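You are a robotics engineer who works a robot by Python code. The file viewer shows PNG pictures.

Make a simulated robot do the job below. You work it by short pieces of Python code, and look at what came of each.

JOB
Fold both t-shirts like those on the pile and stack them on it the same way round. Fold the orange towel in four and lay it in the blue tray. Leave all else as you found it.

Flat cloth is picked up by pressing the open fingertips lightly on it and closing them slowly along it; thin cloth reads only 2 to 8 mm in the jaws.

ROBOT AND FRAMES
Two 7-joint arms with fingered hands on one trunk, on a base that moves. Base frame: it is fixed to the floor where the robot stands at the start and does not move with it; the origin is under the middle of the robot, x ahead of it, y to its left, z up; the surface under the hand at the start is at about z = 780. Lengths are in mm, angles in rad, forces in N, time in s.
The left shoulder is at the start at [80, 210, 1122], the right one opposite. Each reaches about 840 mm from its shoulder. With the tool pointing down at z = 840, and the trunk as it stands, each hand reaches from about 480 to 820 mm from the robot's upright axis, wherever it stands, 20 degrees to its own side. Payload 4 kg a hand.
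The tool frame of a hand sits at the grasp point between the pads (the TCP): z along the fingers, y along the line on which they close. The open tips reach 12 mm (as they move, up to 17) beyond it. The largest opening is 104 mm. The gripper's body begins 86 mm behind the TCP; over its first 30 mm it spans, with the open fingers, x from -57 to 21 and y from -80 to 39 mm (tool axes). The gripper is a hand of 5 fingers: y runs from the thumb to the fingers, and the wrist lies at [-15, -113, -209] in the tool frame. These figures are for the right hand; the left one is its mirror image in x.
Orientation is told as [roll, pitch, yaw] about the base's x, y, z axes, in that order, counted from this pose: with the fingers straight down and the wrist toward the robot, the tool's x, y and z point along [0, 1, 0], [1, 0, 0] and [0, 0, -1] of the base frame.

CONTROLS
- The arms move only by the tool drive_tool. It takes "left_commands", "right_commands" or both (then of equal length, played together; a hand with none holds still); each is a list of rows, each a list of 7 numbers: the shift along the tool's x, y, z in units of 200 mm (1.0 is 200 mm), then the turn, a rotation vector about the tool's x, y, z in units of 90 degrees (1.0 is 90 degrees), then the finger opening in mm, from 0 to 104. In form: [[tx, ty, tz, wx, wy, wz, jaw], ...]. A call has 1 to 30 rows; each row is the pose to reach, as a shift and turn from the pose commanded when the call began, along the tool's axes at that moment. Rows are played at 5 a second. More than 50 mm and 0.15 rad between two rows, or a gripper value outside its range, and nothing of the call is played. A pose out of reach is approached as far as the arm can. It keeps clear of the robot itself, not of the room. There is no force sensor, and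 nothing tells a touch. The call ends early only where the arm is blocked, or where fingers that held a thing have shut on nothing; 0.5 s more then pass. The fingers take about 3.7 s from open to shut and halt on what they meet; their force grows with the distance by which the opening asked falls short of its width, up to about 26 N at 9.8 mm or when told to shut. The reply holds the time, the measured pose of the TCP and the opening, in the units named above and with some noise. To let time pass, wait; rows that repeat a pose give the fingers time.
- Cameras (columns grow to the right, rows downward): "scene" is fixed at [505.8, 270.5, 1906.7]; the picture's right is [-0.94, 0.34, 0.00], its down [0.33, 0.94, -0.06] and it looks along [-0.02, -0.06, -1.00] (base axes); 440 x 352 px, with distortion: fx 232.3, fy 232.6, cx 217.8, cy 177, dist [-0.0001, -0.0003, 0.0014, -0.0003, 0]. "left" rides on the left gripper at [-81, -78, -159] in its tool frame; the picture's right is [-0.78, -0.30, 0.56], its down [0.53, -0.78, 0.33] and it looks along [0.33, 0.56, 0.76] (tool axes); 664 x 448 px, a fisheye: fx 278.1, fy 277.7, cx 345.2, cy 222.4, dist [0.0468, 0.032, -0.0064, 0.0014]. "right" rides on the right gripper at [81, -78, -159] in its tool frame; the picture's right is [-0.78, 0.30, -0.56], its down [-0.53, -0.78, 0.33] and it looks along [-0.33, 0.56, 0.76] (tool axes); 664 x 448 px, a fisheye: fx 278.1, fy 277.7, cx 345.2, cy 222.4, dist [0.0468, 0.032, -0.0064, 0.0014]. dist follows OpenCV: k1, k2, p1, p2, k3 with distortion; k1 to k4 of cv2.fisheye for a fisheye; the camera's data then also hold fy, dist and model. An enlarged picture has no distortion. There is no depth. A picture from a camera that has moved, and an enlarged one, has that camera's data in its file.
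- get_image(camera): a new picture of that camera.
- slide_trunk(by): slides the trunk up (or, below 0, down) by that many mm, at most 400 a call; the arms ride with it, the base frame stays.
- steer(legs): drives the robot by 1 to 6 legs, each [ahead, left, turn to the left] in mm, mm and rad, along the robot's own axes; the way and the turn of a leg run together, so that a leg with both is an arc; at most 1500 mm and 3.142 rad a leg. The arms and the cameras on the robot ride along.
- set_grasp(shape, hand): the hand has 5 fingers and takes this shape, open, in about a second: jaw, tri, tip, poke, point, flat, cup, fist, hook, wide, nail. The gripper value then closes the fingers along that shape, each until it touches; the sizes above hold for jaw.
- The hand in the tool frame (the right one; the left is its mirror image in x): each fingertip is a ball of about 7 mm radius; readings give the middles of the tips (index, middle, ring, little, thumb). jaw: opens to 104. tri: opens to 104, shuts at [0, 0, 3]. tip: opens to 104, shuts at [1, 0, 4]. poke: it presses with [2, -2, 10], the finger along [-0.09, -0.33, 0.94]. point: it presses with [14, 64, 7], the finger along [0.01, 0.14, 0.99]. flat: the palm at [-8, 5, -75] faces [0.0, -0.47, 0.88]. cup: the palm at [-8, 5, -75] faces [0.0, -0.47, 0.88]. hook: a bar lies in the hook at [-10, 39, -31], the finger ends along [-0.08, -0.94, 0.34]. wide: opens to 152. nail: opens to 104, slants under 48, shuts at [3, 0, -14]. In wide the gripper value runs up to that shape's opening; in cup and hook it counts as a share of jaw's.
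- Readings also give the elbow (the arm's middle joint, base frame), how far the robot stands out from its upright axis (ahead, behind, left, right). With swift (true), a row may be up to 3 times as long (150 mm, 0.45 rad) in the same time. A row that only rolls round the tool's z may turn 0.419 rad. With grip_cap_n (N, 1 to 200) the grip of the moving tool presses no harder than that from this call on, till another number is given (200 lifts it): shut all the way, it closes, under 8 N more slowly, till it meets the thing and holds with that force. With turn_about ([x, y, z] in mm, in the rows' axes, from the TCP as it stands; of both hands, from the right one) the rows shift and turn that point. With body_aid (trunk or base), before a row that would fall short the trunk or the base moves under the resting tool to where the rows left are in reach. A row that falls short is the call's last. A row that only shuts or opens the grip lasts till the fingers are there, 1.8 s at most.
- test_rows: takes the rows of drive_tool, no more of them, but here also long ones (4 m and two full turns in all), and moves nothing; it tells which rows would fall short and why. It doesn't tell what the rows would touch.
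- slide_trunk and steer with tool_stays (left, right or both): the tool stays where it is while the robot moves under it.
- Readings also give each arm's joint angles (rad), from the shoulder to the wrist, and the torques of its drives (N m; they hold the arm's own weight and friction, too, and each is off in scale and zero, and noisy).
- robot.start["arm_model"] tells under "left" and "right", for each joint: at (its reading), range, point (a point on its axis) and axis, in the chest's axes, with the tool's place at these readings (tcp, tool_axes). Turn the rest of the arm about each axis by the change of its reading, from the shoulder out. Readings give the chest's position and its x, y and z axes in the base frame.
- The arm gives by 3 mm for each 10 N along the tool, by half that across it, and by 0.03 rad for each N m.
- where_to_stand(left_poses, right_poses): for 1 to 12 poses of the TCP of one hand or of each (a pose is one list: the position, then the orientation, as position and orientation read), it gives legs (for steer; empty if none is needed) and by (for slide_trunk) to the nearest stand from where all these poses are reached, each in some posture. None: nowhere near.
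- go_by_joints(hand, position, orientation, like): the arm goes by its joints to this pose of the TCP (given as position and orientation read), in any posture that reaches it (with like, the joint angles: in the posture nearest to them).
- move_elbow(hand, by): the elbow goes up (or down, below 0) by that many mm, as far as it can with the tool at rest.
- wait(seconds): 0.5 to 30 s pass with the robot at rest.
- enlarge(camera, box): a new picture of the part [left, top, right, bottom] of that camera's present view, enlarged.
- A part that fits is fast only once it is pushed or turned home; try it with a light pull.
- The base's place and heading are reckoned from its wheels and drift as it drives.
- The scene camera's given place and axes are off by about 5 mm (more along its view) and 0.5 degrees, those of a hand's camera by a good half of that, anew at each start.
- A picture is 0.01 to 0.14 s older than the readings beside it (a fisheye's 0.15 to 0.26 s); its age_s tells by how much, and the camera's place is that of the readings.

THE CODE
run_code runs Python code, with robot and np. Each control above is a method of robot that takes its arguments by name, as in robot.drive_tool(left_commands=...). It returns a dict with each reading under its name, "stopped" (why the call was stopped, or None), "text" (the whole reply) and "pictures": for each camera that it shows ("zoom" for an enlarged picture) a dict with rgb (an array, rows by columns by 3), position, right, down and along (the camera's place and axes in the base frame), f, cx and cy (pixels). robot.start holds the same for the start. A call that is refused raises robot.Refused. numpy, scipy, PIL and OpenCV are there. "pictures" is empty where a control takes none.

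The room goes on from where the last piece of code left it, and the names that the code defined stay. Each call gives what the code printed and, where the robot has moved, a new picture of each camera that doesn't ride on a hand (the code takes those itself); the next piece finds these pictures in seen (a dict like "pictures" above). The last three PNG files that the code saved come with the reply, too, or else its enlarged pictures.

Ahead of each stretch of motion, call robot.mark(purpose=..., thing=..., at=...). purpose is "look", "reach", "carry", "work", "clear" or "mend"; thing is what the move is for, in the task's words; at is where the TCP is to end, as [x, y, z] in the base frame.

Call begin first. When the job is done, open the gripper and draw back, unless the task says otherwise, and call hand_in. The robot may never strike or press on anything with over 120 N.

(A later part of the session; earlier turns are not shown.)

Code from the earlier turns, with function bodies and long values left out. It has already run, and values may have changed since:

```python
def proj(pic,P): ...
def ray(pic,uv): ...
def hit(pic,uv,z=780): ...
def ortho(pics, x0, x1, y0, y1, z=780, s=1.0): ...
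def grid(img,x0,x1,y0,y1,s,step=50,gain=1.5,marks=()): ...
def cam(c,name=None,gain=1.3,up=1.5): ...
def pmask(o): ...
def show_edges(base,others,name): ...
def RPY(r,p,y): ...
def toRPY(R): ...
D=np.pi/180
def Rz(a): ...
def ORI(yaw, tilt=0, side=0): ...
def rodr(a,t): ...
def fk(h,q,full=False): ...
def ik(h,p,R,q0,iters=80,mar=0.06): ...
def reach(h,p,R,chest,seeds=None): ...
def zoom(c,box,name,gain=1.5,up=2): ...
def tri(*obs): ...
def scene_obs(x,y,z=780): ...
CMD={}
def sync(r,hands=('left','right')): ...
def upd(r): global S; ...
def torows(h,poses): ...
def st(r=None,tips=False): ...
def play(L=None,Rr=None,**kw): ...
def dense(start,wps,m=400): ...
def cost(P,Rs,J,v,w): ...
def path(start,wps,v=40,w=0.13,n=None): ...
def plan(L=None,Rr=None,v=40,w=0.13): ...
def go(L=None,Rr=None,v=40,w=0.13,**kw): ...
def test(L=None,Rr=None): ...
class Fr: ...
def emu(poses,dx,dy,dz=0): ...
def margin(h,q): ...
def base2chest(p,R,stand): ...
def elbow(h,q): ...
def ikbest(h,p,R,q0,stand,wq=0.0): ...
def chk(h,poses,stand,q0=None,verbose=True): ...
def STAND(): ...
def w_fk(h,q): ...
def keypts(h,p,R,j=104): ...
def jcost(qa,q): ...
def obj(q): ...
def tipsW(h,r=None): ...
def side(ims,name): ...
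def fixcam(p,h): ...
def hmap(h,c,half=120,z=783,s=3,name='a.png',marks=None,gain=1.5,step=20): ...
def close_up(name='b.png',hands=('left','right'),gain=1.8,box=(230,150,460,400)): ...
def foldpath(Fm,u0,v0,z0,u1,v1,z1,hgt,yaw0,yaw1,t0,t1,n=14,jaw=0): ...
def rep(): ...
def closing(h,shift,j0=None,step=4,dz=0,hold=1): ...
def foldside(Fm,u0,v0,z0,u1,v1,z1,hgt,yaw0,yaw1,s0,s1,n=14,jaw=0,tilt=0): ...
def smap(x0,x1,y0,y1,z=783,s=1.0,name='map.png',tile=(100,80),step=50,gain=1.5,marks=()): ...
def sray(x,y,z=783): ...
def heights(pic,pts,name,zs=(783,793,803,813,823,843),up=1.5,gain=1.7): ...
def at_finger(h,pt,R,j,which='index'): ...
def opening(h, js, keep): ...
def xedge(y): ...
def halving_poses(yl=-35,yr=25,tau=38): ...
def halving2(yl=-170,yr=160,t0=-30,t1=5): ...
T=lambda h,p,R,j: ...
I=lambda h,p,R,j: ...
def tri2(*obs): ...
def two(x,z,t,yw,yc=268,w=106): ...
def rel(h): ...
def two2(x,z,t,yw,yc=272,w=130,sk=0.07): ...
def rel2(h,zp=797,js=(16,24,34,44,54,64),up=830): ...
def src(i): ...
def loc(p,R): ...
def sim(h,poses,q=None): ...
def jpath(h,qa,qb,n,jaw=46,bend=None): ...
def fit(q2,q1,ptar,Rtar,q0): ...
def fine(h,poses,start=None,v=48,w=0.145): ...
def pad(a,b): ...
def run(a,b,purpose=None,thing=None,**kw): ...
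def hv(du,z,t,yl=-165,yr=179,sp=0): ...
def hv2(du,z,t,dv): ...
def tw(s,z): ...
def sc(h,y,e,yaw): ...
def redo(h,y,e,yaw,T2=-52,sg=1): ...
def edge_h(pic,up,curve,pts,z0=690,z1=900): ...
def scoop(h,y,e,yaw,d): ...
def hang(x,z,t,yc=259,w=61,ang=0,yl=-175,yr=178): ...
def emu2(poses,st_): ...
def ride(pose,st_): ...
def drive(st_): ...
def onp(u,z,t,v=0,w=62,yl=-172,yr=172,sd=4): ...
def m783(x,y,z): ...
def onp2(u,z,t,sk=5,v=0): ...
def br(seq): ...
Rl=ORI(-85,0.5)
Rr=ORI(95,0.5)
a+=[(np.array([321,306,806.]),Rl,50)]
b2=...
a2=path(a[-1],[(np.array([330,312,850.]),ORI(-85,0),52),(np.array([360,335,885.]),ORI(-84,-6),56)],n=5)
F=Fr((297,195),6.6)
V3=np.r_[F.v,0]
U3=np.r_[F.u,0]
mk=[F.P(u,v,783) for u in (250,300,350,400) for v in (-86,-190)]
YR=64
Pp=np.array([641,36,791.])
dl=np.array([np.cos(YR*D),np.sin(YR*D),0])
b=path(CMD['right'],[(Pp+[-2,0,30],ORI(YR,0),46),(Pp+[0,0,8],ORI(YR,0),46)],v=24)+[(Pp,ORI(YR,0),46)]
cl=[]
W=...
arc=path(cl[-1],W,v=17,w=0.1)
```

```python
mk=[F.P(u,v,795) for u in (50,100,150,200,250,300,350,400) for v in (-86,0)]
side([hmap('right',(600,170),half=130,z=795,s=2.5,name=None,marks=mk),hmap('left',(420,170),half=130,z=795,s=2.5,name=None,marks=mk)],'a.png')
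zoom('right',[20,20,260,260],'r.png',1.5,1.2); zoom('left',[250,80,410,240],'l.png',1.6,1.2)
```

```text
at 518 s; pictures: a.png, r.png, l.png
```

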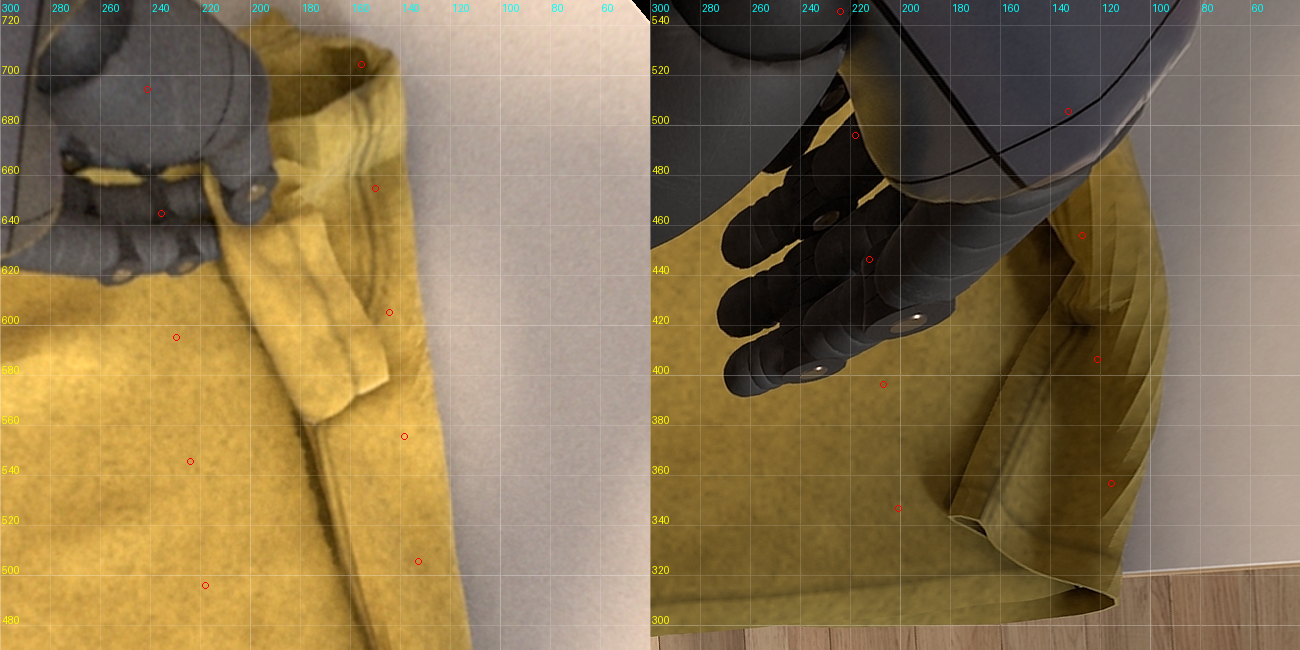

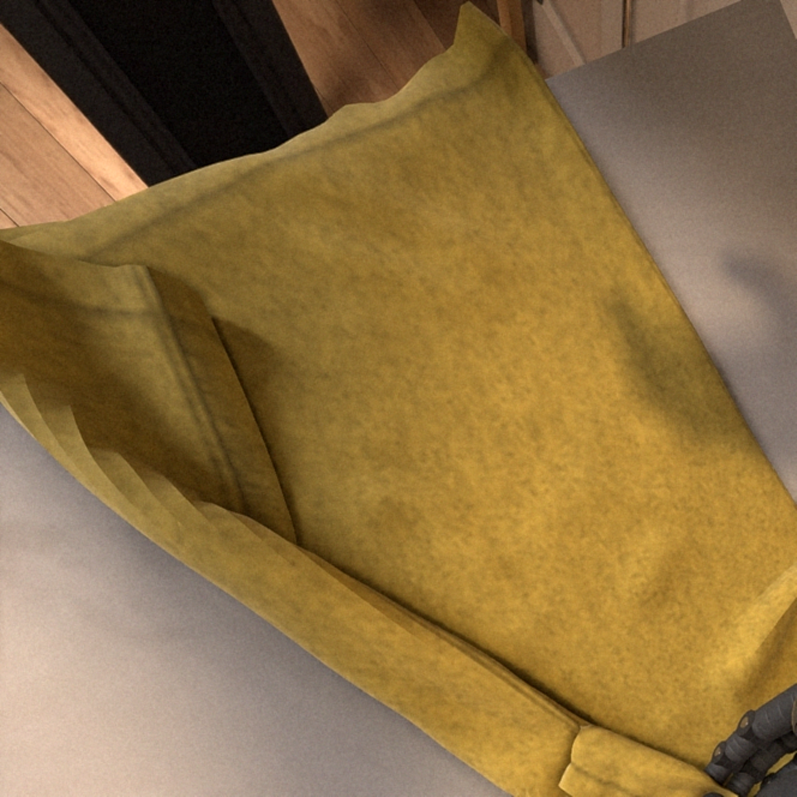

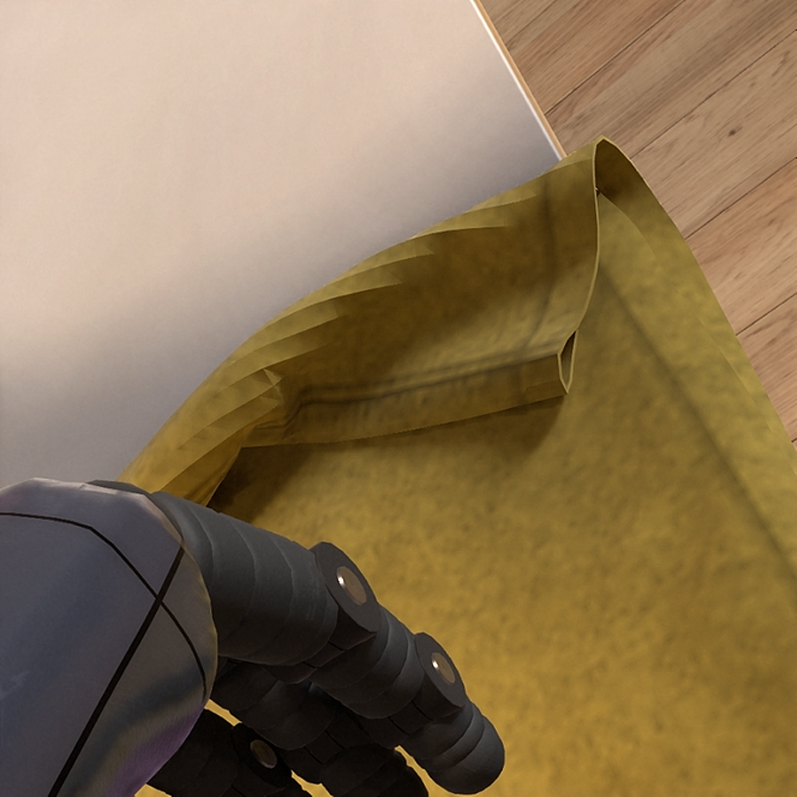

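```python
Rs=ORI(-84,-22)
a=path(CMD['left'],[I('left',F.P(85,-40,868),ORI(-84,-18),58),I('left',F.P(100,-118,845),Rs,60),I('left',F.P(102,-128,820),Rs,60),I('left',F.P(102,-124,802),Rs,60)],v=34,w=0.14)
a+=path(a[-1],[I('left',F.P(99,-100,802),Rs,60),I('left',F.P(94,-68,802),Rs,60)],v=12)
b=[CMD['right']]*(len(a)-5)+path(CMD['right'],[(F.P(338,-17,820),ORI(108,-30),0)],n=5)
if run(a,b,'work','yellow t-shirt right side'):
    rep(); mk=[F.P(u,v,795) for u in (50,100,150,200,250,300,350,400) for v in (-86,0)]
    side([hmap('right',(560,170),half=160,z=795,s=2,name=None,marks=mk),hmap('left',(400,170),half=110,z=795,s=2.9,name=None,marks=mk)],'a.png')
    zoom('right',[20,20,260,260],'r.png',1.5,1.2); smap(230,800,-50,530,s=1.6,name='map.png')
```

```text
13 rows
l z 818.3 err [ 2.7  0.3 -1.5] g 59.8 tipz [800.8 801.2 805.  815.3 829.6] tq [-1.04, 9.45, 4.28, 2.46, 0.0, 0.35, 0.04]
r z 819.6 err [ 1.6 -0.1 -0.4] g 7.5 tipz [811.8 812.5 815.9 826.2 821.5] tq [1.18, 15.79, 4.07, 1.94, 0.12, 0.19, 0.13]
at 521 s; pictures: scene, a.png, r.png, map.png
```

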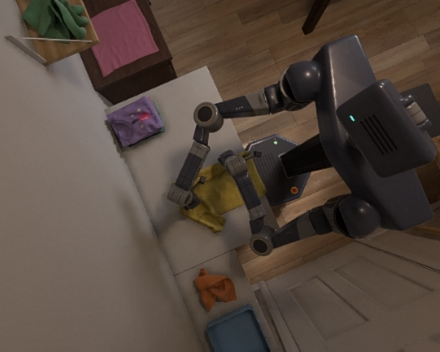

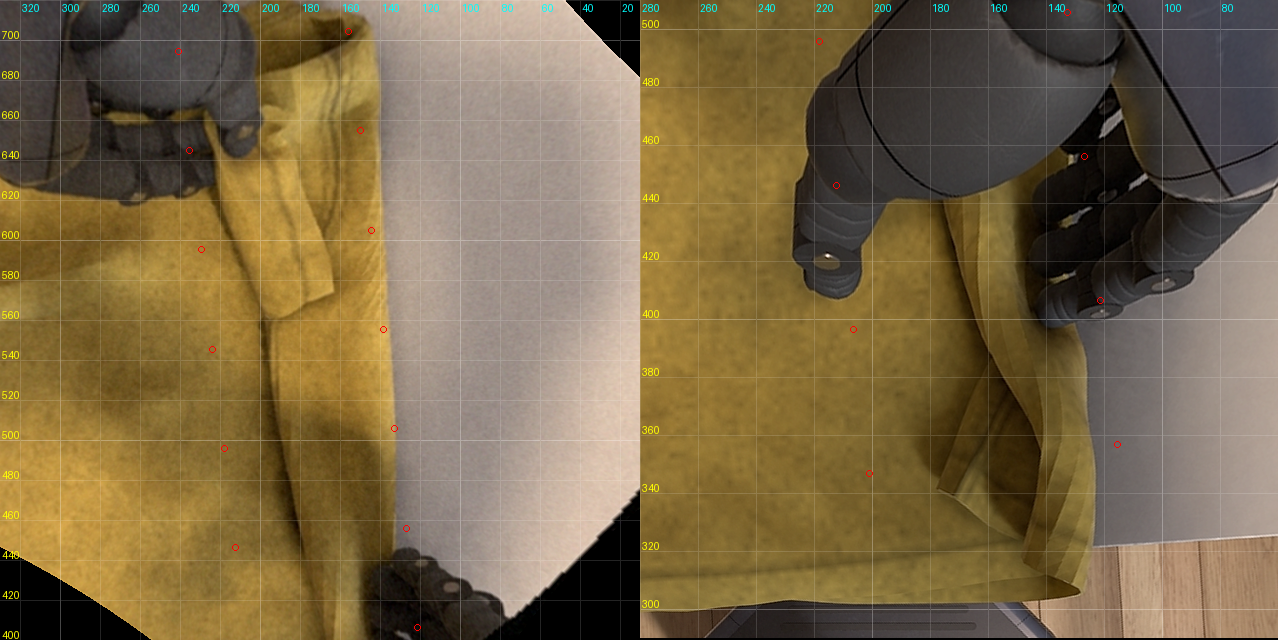

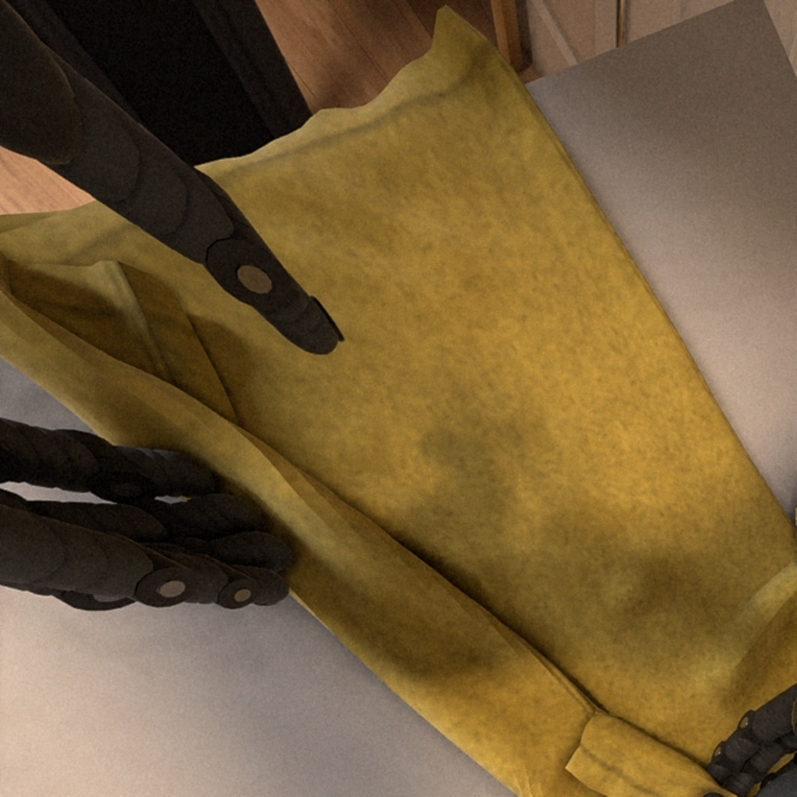

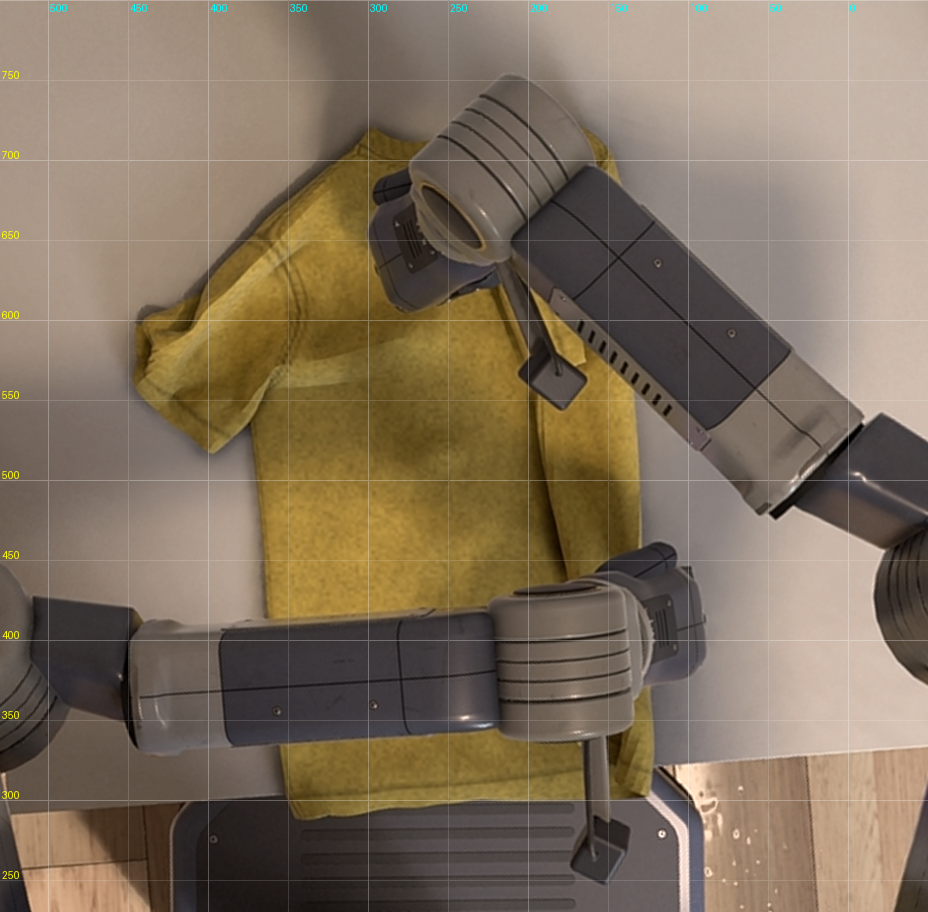

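```python
th=tipsW('right')[4]; print(F.uv(th),th)
b=[T('right',th+V3*dv+U3*du+[0,0,dz],ORI(108,t),j) for du,dv,dz,t,j in [(0,0,0,-30,15),(-1,3,-2,-27,24),(-3,9,-5,-22,32),(-6,20,-8,-17,36),(-9,34,-11,-12,38),(-12,50,-14,-8,38),(-14,66,-15,-5,38),(-15,80,-9,-3,38),(-15,88,18,-3,40)]]
b+=path(b[-1],[(F.P(270,70,895),ORI(112,-8),50)],v=40)
ix=tipsW('left')[0]
a=path(CMD['left'],[I('left',ix+[0,-6,14],Rs,60),I('left',ix+[0,-4,50],Rs,60),(np.array([420,300,890.]),ORI(-78,-10),54),(np.array([500,440,885.]),ORI(-62,-2),48)],v=40)
print([keypts('right',*q)[[0,4],2].round().tolist() for q in b[:9]])
if run(a,b,'clear','yellow t-shirt'):
    rep(); cam('left','l.png',1.5); cam('right','r.png',1.5); smap(230,800,-50,530,s=1.6,name='map.png')
```

```text
[339.6 -24.3] [637.111498   209.92810446 821.48258958]
[[806.0, 822.0], [801.0, 820.0], [798.0, 817.0], [798.0, 814.0], [798.0, 811.0], [799.0, 808.0], [801.0, 807.0], [809.0, 813.0], [835.0, 840.0]]
11 rows
l z 884.2 err [ 2.1  0.2 -0.8] g 46.8 tipz [879.4 879.2 883.2 895.8 882. ] tq [-0.36, 6.73, 3.65, 2.97, 0.24, 0.62, 0.03]
r z 894.0 err [ 1.  -0.1 -1. ] g 48.6 tipz [885.  885.1 888.7 900.9 895.8] tq [1.09, 13.57, 5.05, 2.54, 0.55, 0.41, 0.15]
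at 525 s; pictures: scene, l.png, r.png, map.png
```

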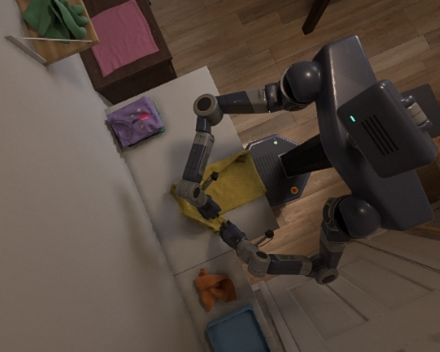

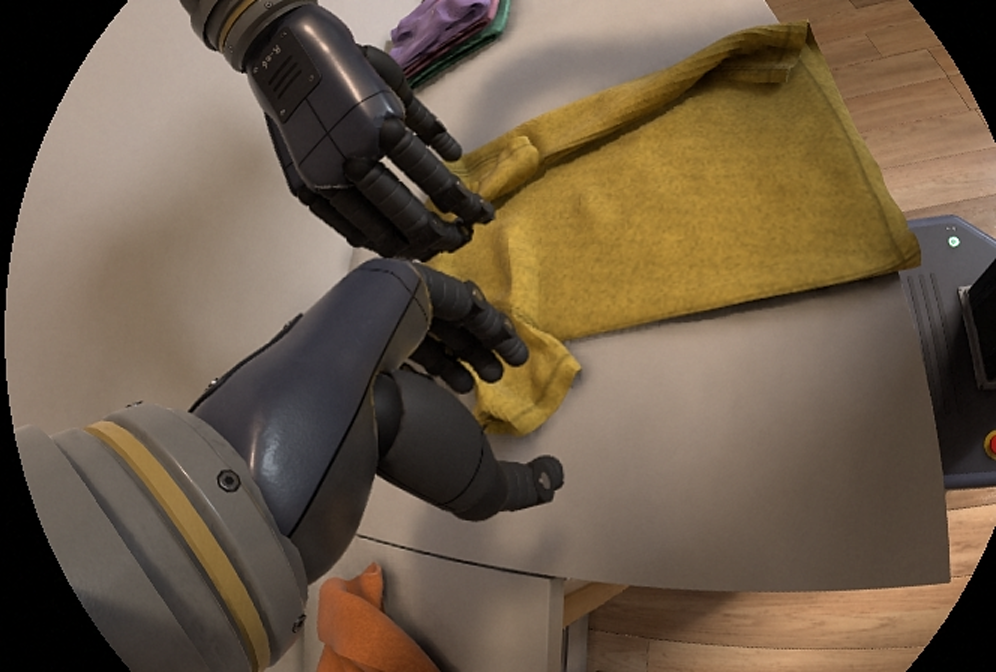

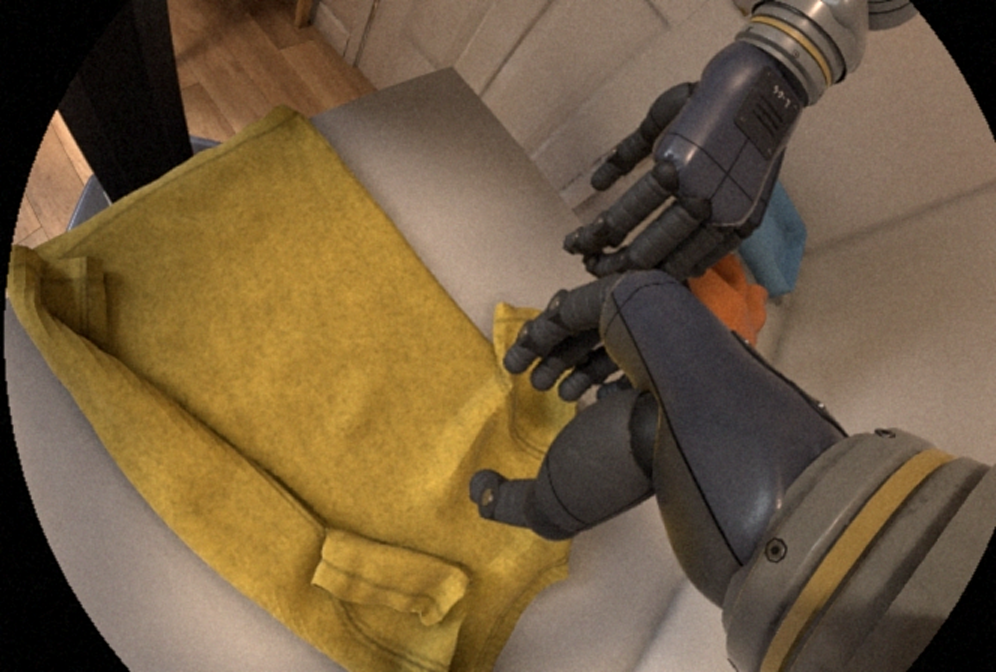

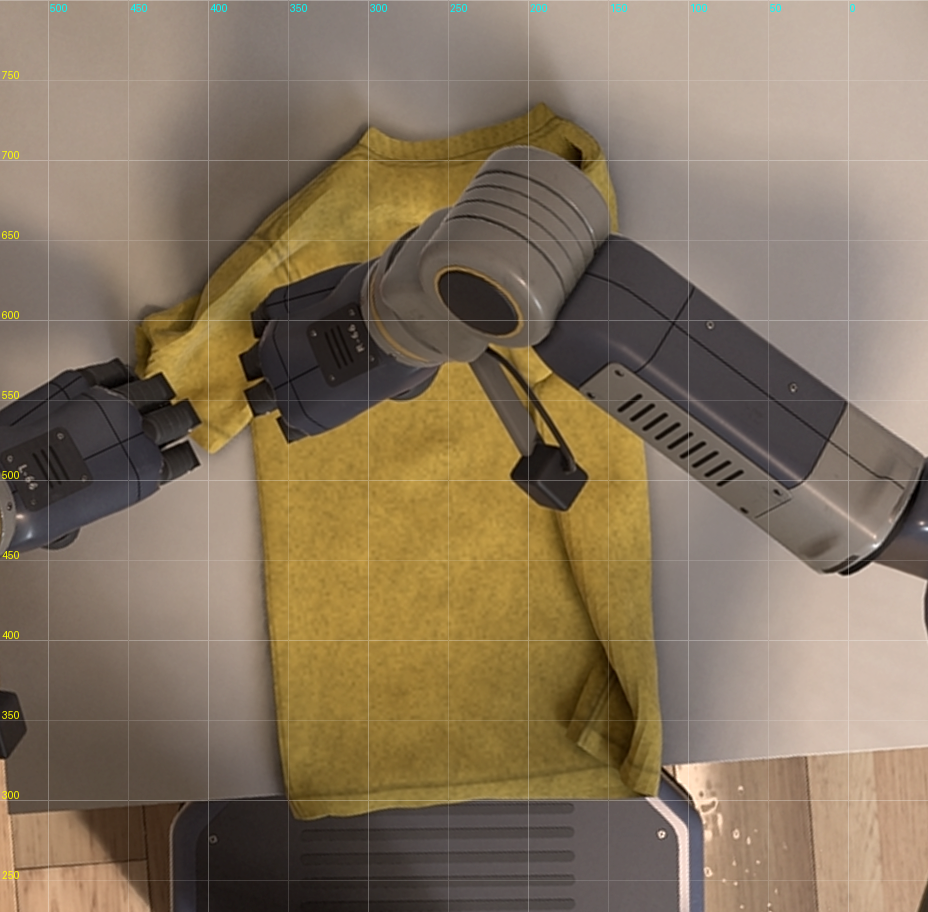

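```python
RR=ORI(178,-25); yc=319; e=xedge(yc)
YL=-53; Pp=np.array([571,402,791.])
b=path(CMD['right'],[(np.array([420,305,880.]),ORI(145,-17),72),I('right',[e-42,yc-3,825],RR,90),I('right',[e-44,yc-3,790],RR,90)],w=0.14)
a=path(CMD['left'],[(Pp+[-14,10,62],ORI(YL,0),46),(Pp+[-3,3,40],ORI(YL,0),46)],n=len(b))
print([q.round(2) for q,ok in sim('right',b)][-1])
if run(a,b,'reach','yellow t-shirt left sleeve and hem corner'):
    rep(); side([hmap('left',(580,390),half=90,z=792,name=None),hmap('right',(320,320),half=90,z=783,name=None)],'a.png'); smap(230,800,-50,530,s=1.6,name='map.png')
```

```text
[-0.12  1.2  -1.7   1.76  1.37 -1.45 -1.21]
10 rows
l z 830.1 err [ 2.1  0.  -0.9] g 46.3 tipz [826.5 826.1 829.7 842.8 826.6] tq [0.11, 7.44, 3.87, 4.0, 0.2, 0.71, 0.05]
r z 815.3 err [ 1.1  0.3 -0.5] g 88.9 tipz [789.  789.2 793.1 808.3 835. ] tq [1.59, 9.79, 4.79, 3.02, 0.36, 0.21, 0.12]
at 527 s; pictures: scene, a.png, map.png
```

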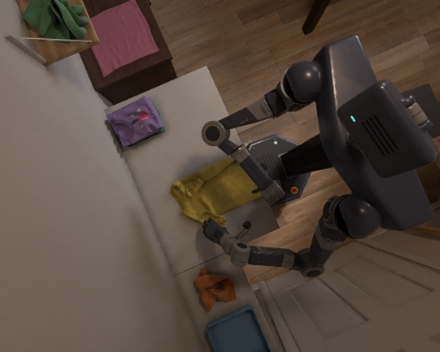

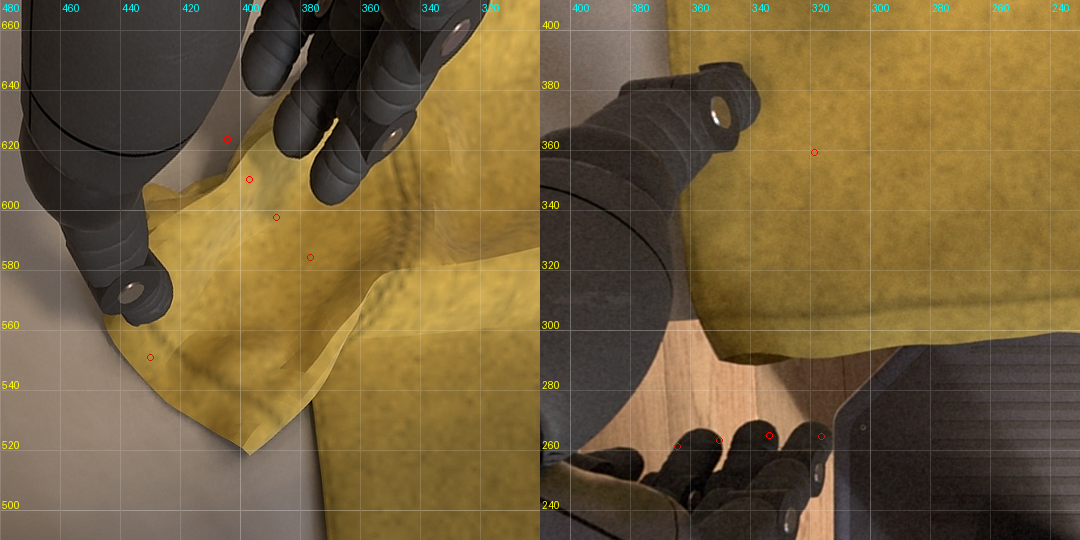

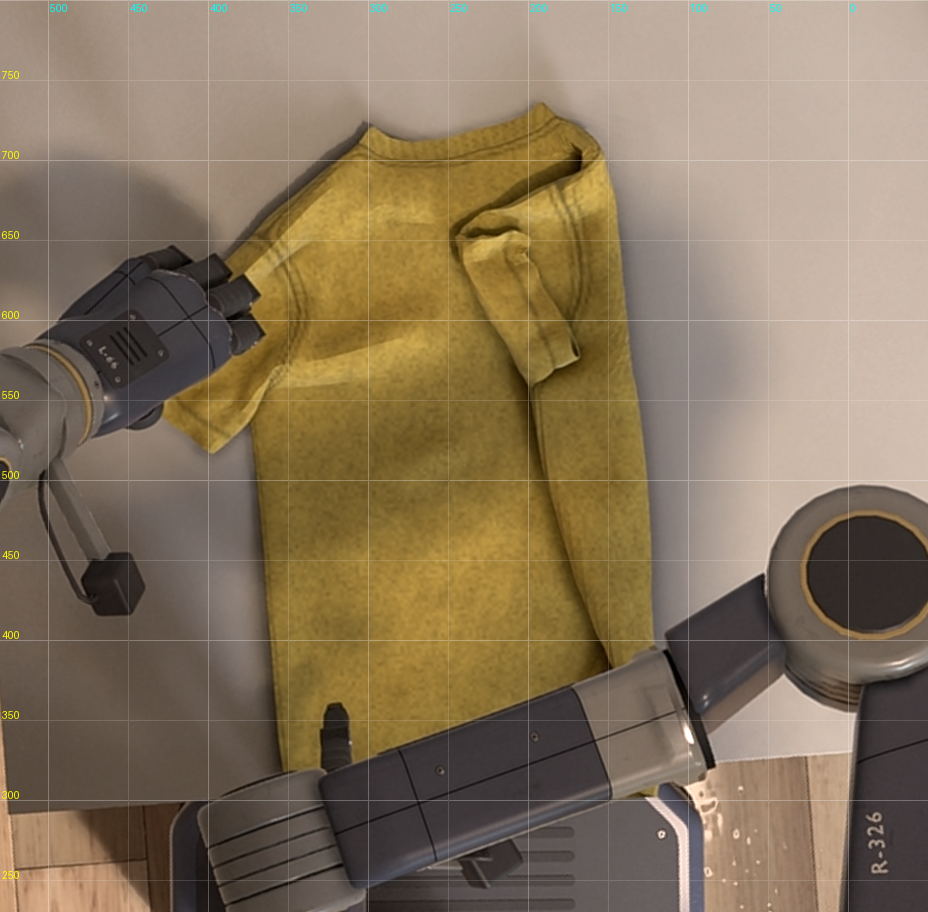

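```python
yc=324; e=xedge(yc)
a=[(Pp+[-1,1,22],ORI(YL,0),46),(Pp+[0,0,10],ORI(YL,0),46),(Pp+[0,0,3],ORI(YL,0),46),(Pp,ORI(YL,0),46),(Pp,ORI(YL,0),46)]
b=[I('right',p,RR,j) for p,j in [([e-41,yc-4,764],90),([e-28,yc,762],88),([e-18,yc,769],84),([e-10,yc,779],78),([e-4,yc,791],68)]]
dl=np.array([np.cos(YL*D),np.sin(YL*D),0])
for i in range(1,13):
    f=i/12; a.append((Pp+dl*10*min(1,f*46/42),ORI(YL,0),46*(1-f)))
a.append(a[-1])
for j in (62,56,50,44,38,32,26,19,13,7,0,0,0):
    p,R,_=I('right',[e-1,yc,793.5],RR,max(j,2)); b.append((p,R,j))
if run(a,b,'reach','yellow t-shirt left sleeve and hem corner',grip_cap_n=8):
    rep(); close_up('b.png',gain=2.2); print(F.uv(CMD['left'][0]),F.uv(CMD['right'][0]),CMD['right'][0])
WR=[(F.P(22,123,813),ORI(157,-18),0),(F.P(20,107,823),ORI(129,-3),0),(F.P(18,87,822),ORI(101,14),0),(F.P(16,67,810),ORI(76,30),0)]
bb=path(CMD['right'],WR,v=12,w=0.14); print([q.round(2).tolist() for q,ok in sim('right',bb)][::3], test(None,bb).split('\n')[0])
```

```text
18 rows
l z 791.6 err [2.5 0.1 0.6] g 16.4 tipz [789.9 790.  791.7 803.6 791.4] tq [-0.24, 7.03, 2.78, 2.95, 0.05, 0.17, -0.01]
r z 800.7 err [ 0.9  0.  -0. ] g 0.0 tipz [795.1 794.6 799.8 810.1 800.5] tq [1.08, 9.66, 4.57, 2.78, 0.24, 0.17, 0.15]
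[301.  165.5] [ 30.3 132.2] [311.89087708 329.78648929 800.71748637]
[[-0.1, 1.15, -1.69, 1.72, 1.36, -1.42, -1.15], [0.09, 1.07, -1.65, 1.79, 1.38, -1.35, -0.92], [0.39, 0.95, -1.68, 1.9, 1.36, -1.23, -0.78], [0.85, 0.8, -1.9, 2.04, 1.25, -1.03, -0.74], [1.4, 0.81, -2.34, 2.14, 1.21, -0.66, -0.82]] right hand would fall short: row 15 (row 15: joint 3 at its end (1 is at the shoulder); short by 3.0 mm and 0.052 rad; another posture of the arm reaches the last pose; with body_aid the robot looks for a place from which the rows are in reach)
at 533 s; pictures: scene, b.png
```

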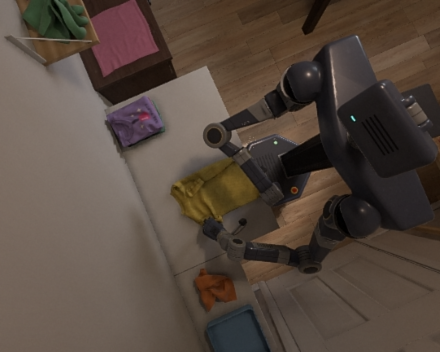

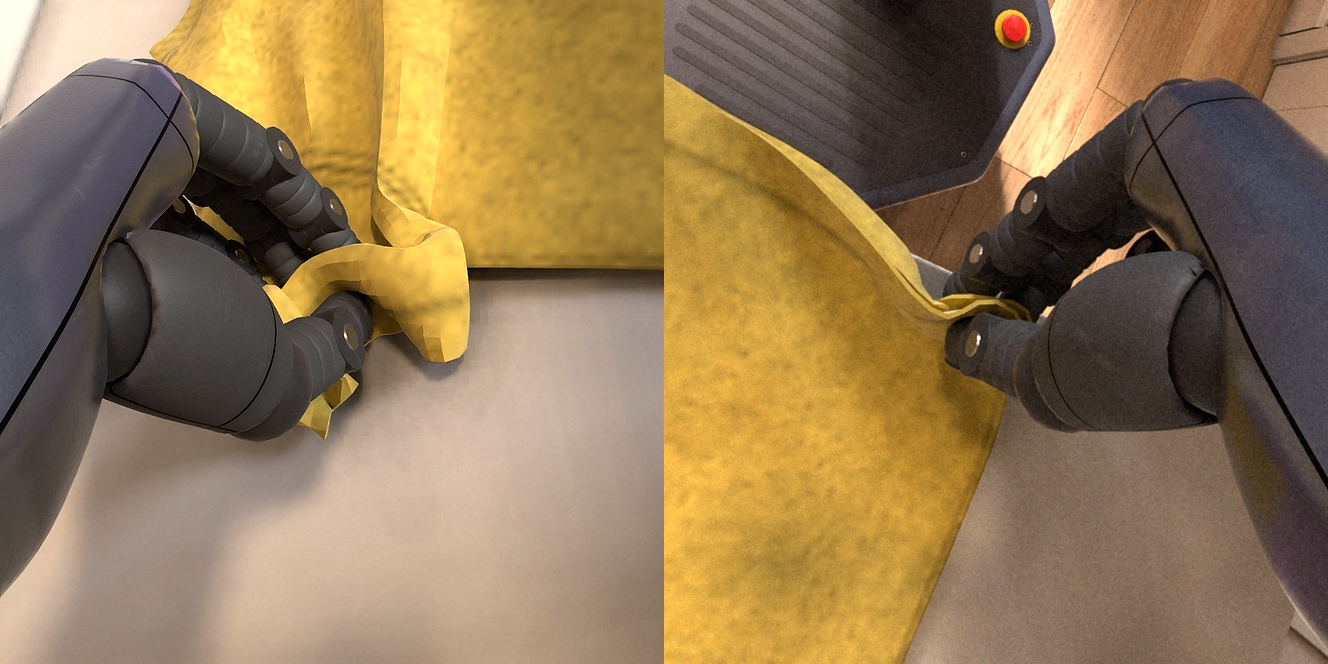

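```python
WR=[(F.P(25,128,806),ORI(168,-22),0),(F.P(22,121,815),ORI(153,-15),0),(F.P(20,106,823),ORI(132,-2),0),(F.P(18,87,822),ORI(111,13),0),(F.P(16,67,810),ORI(92,28),0)]
WL=[(F.P(329,174,810),ORI(-60,-2),0),(F.P(336,146,842),ORI(-70,-8),0),(F.P(337,100,860),ORI(-82,-16),0),(F.P(337,52,848),ORI(-92,-25),0),(F.P(337,16,821),ORI(-98,-30),0)]
a=[];b=[];sa=CMD['left'];sb=CMD['right']
for wl,wr in zip(WL,WR):
    a+=path(sa,[wl],n=3); b+=path(sb,[wr],n=3); sa=a[-1]; sb=b[-1]
print([q.round(2).tolist() for q,ok in sim('right',b)][-1])
if run(a,b,'work','yellow t-shirt'):
    rep(); cam('left','l.png',1.5); cam('right','r.png',1.5); smap(230,800,-50,530,s=1.6,name='map.png')
```

```text
[1.54, 0.79, -2.37, 2.03, 1.59, -0.72, -1.27]
18 rows
l z 821.5 err [ 1.6 -2.4  0.5] g 8.3 tipz [813.1 813.7 817.5 828.5 823.1] tq [0.17, 16.57, 3.78, 0.92, -0.53, 0.82, -0.17]
r z 810.7 err [ 3.7 -0.6  0.7] g 0.0 tipz [808.7 808.  809.8 822.  803.6] tq [0.53, 2.34, 0.88, 6.72, 1.09, -0.29, 0.3]
at 538 s; pictures: scene, l.png, r.png, map.png
```

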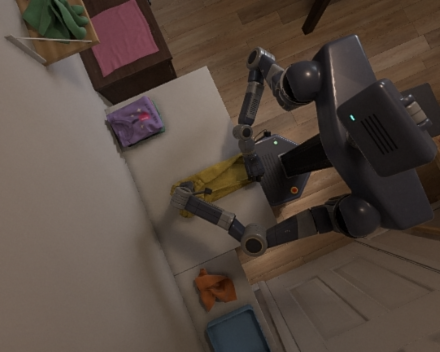

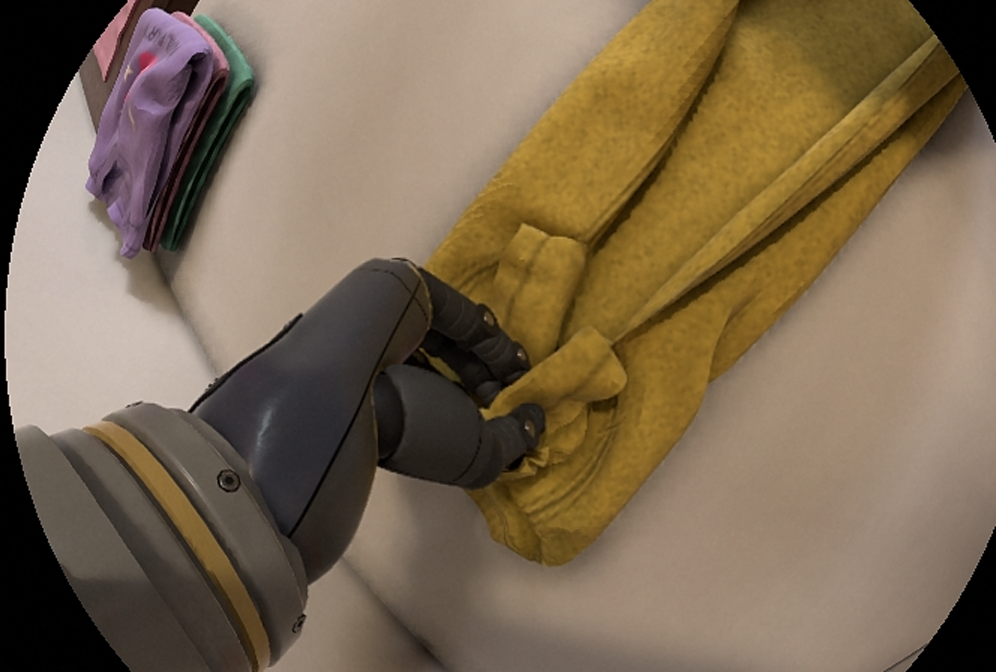

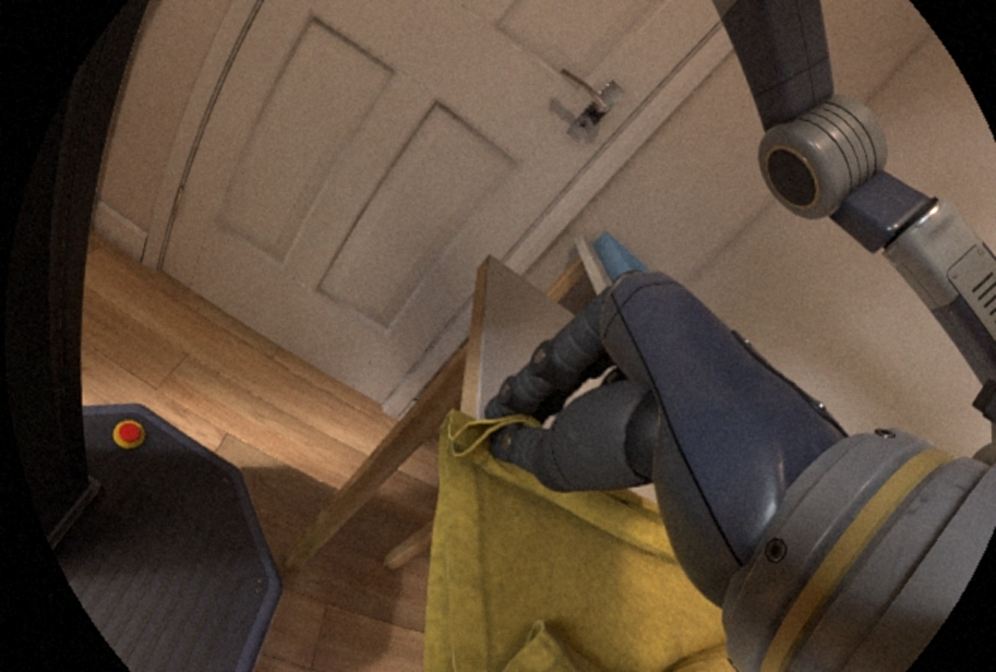

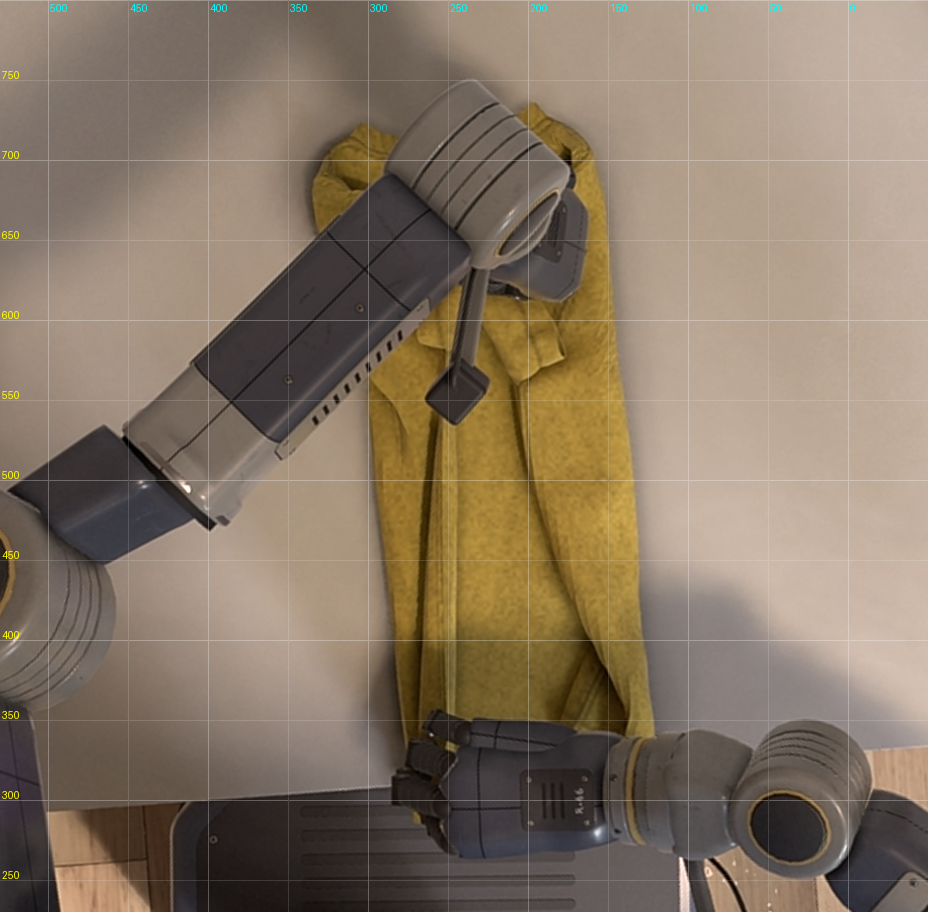

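```python
WR=[(F.P(17,80,818),ORI(95,26),0),(F.P(17,96,816),ORI(96,24),0),(F.P(17,98,808),ORI(94,26),0)]
WL=[(F.P(337,26,830),ORI(-96,-28),0),(F.P(336,38,830),ORI(-95,-27),0),(F.P(335,36,820),ORI(-96,-29),0)]
a,b=plan(WL,WR,v=10)
if run(a,b,'work','yellow t-shirt'):
    rep(); cam('left','l.png',1.5); cam('right','r.png',1.5); smap(230,800,-50,530,s=1.6,name='map.png')
```

```text
5 rows
l z 820.0 err [ 2.  -2.6  0. ] g 8.3 tipz [811.7 812.4 816.  827.2 821.5] tq [-0.06, 16.54, 4.07, 1.0, -0.43, 0.67, -0.16]
r z 809.0 err [ 3.4 -0.7  1. ] g 0.0 tipz [806.9 806.  808.  820.4 802.2] tq [0.47, 2.59, 0.93, 7.29, 0.94, -0.03, 0.38]
at 539 s; pictures: scene, l.png, r.png, map.png
```

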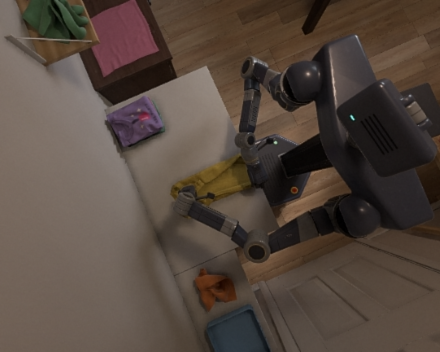

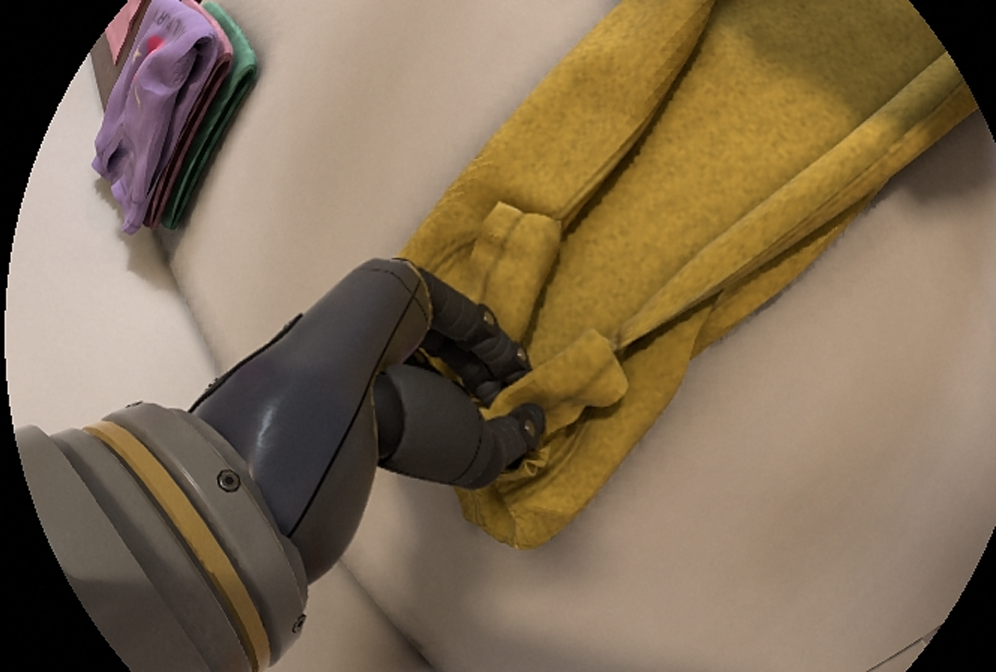

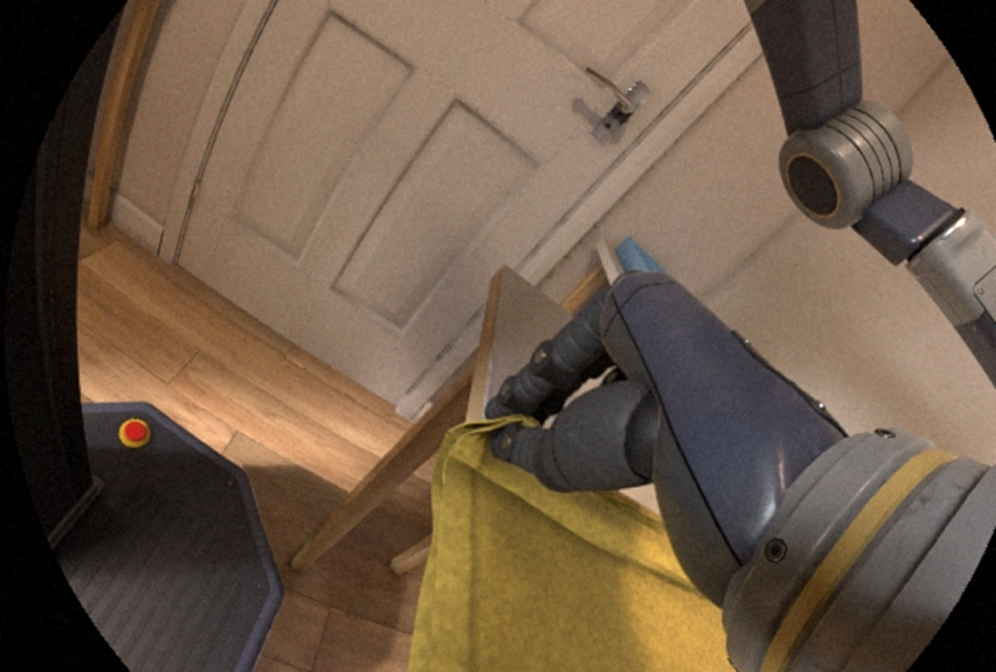

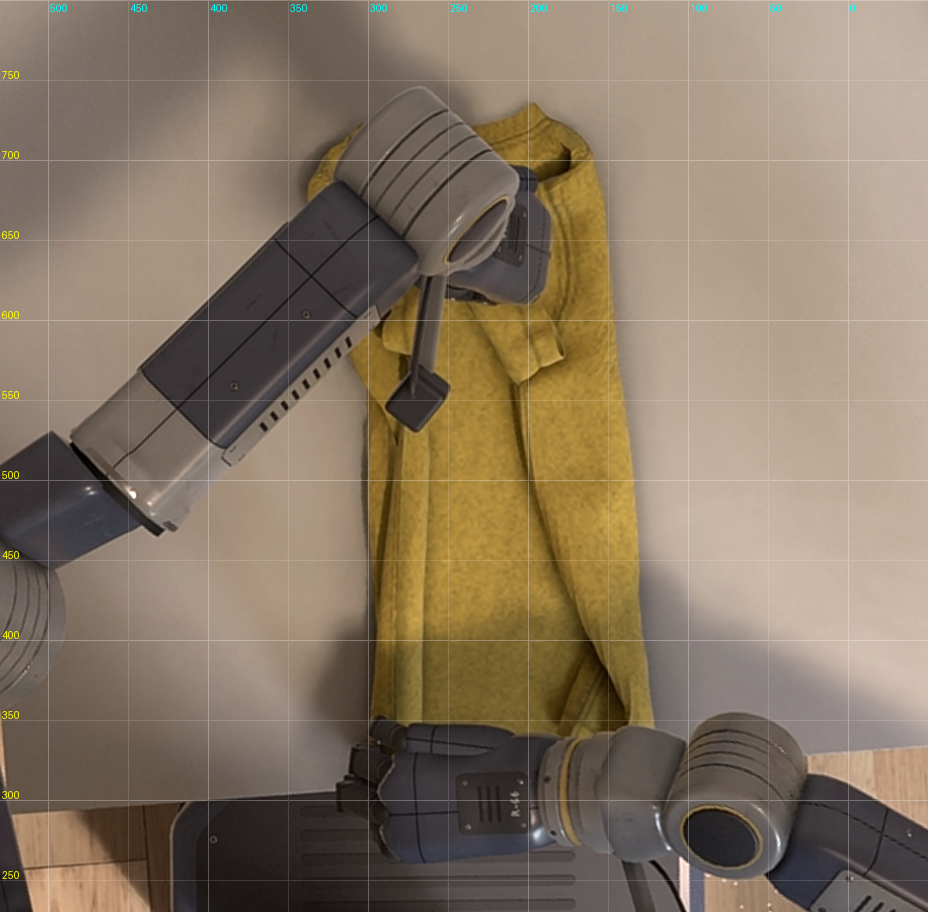

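```python
th=tipsW('left')[4]; ix=tipsW('right')[0]; print(F.uv(th),th,F.uv(ix),ix)
a=[T('left',th-V3*dv+U3*du+[0,0,dz],ORI(-98,t),j) for du,dv,dz,t,j in [(0,0,-1,-29,12),(0,0,-2,-28,18),(-2,3,-3,-23,25),(-4,9,-5,-17,32),(-8,20,-8,-10,36),(-12,33,-10,-4,38),(-15,46,-11,0,38),(-17,58,-8,2,38),(-18,62,22,0,40)]]
b=[I('right',F.P(u,v,z),ORI(yw,t),j) for u,v,z,yw,t,j in [(13,102,806,95,23,0),(14,100,805,97,17,12),(16,94,804,99,10,22),(19,85,803,101,2,32),(21,73,802,103,-6,38),(22,60,801,105,-13,42),(22,48,801,107,-15,44),(22,38,808,109,-15,44),(24,34,835,113,-15,46)]]
a+=path(a[-1],[(np.array([590,330,895.]),ORI(-95,-8),46)],v=40,w=0.14)
b+=path(b[-1],[(np.array([345,170,880.]),ORI(140,-18),60)],v=40,w=0.14)
print([keypts('left',*q)[[0,4],2].round().tolist() for q in a[:9]],[keypts('right',*q)[[0,4],2].round().tolist() for q in b[:9]])
print([q.round(2).tolist() for q,ok in sim('right',b)][::3])
if run(a,b,'clear','yellow t-shirt'):
    rep(); cam('left','l.png',1.5); cam('right','r.png',1.5); smap(230,800,-50,530,s=1.6,name='map.png')
```

```text
[335.7  39.4] [625.94736492 272.71814383 821.49356691] [ 14.4 100.4] [299.72787549 296.38438585 806.85112831]
[[807.0, 821.0], [803.0, 820.0], [802.0, 819.0], [802.0, 817.0], [804.0, 814.0], [807.0, 812.0], [809.0, 811.0], [814.0, 814.0], [842.0, 844.0]] [[806.0, 802.0], [805.0, 799.0], [804.0, 800.0], [803.0, 803.0], [802.0, 809.0], [801.0, 816.0], [801.0, 818.0], [808.0, 825.0], [835.0, 853.0]]
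[[1.31, 0.73, -2.26, 2.03, 1.34, -0.73, -0.98], [0.95, 0.75, -1.94, 2.09, 1.06, -1.13, -0.59], [0.69, 0.86, -1.78, 2.09, 1.02, -1.42, -0.46], [0.67, 0.98, -1.63, 2.13, 1.26, -1.53, -0.66], [0.65, 1.1, -1.55, 2.12, 1.46, -1.65, -0.98]]
13 rows
l z 894.4 err [ 2.1 -0.4 -0.6] g 45.2 tipz [885.9 886.  890.3 902.1 896.1] tq [-0.74, 12.41, 4.62, 1.77, 0.55, 0.33, 0.05]
r z 880.3 err [ 1.5 -0.3  0.3] g 59.0 tipz [864.9 865.7 868.9 880.1 888.4] tq [0.6, 7.72, 3.87, 2.13, 0.43, 0.25, 0.2]
at 542 s; pictures: scene, l.png, r.png, map.png
```

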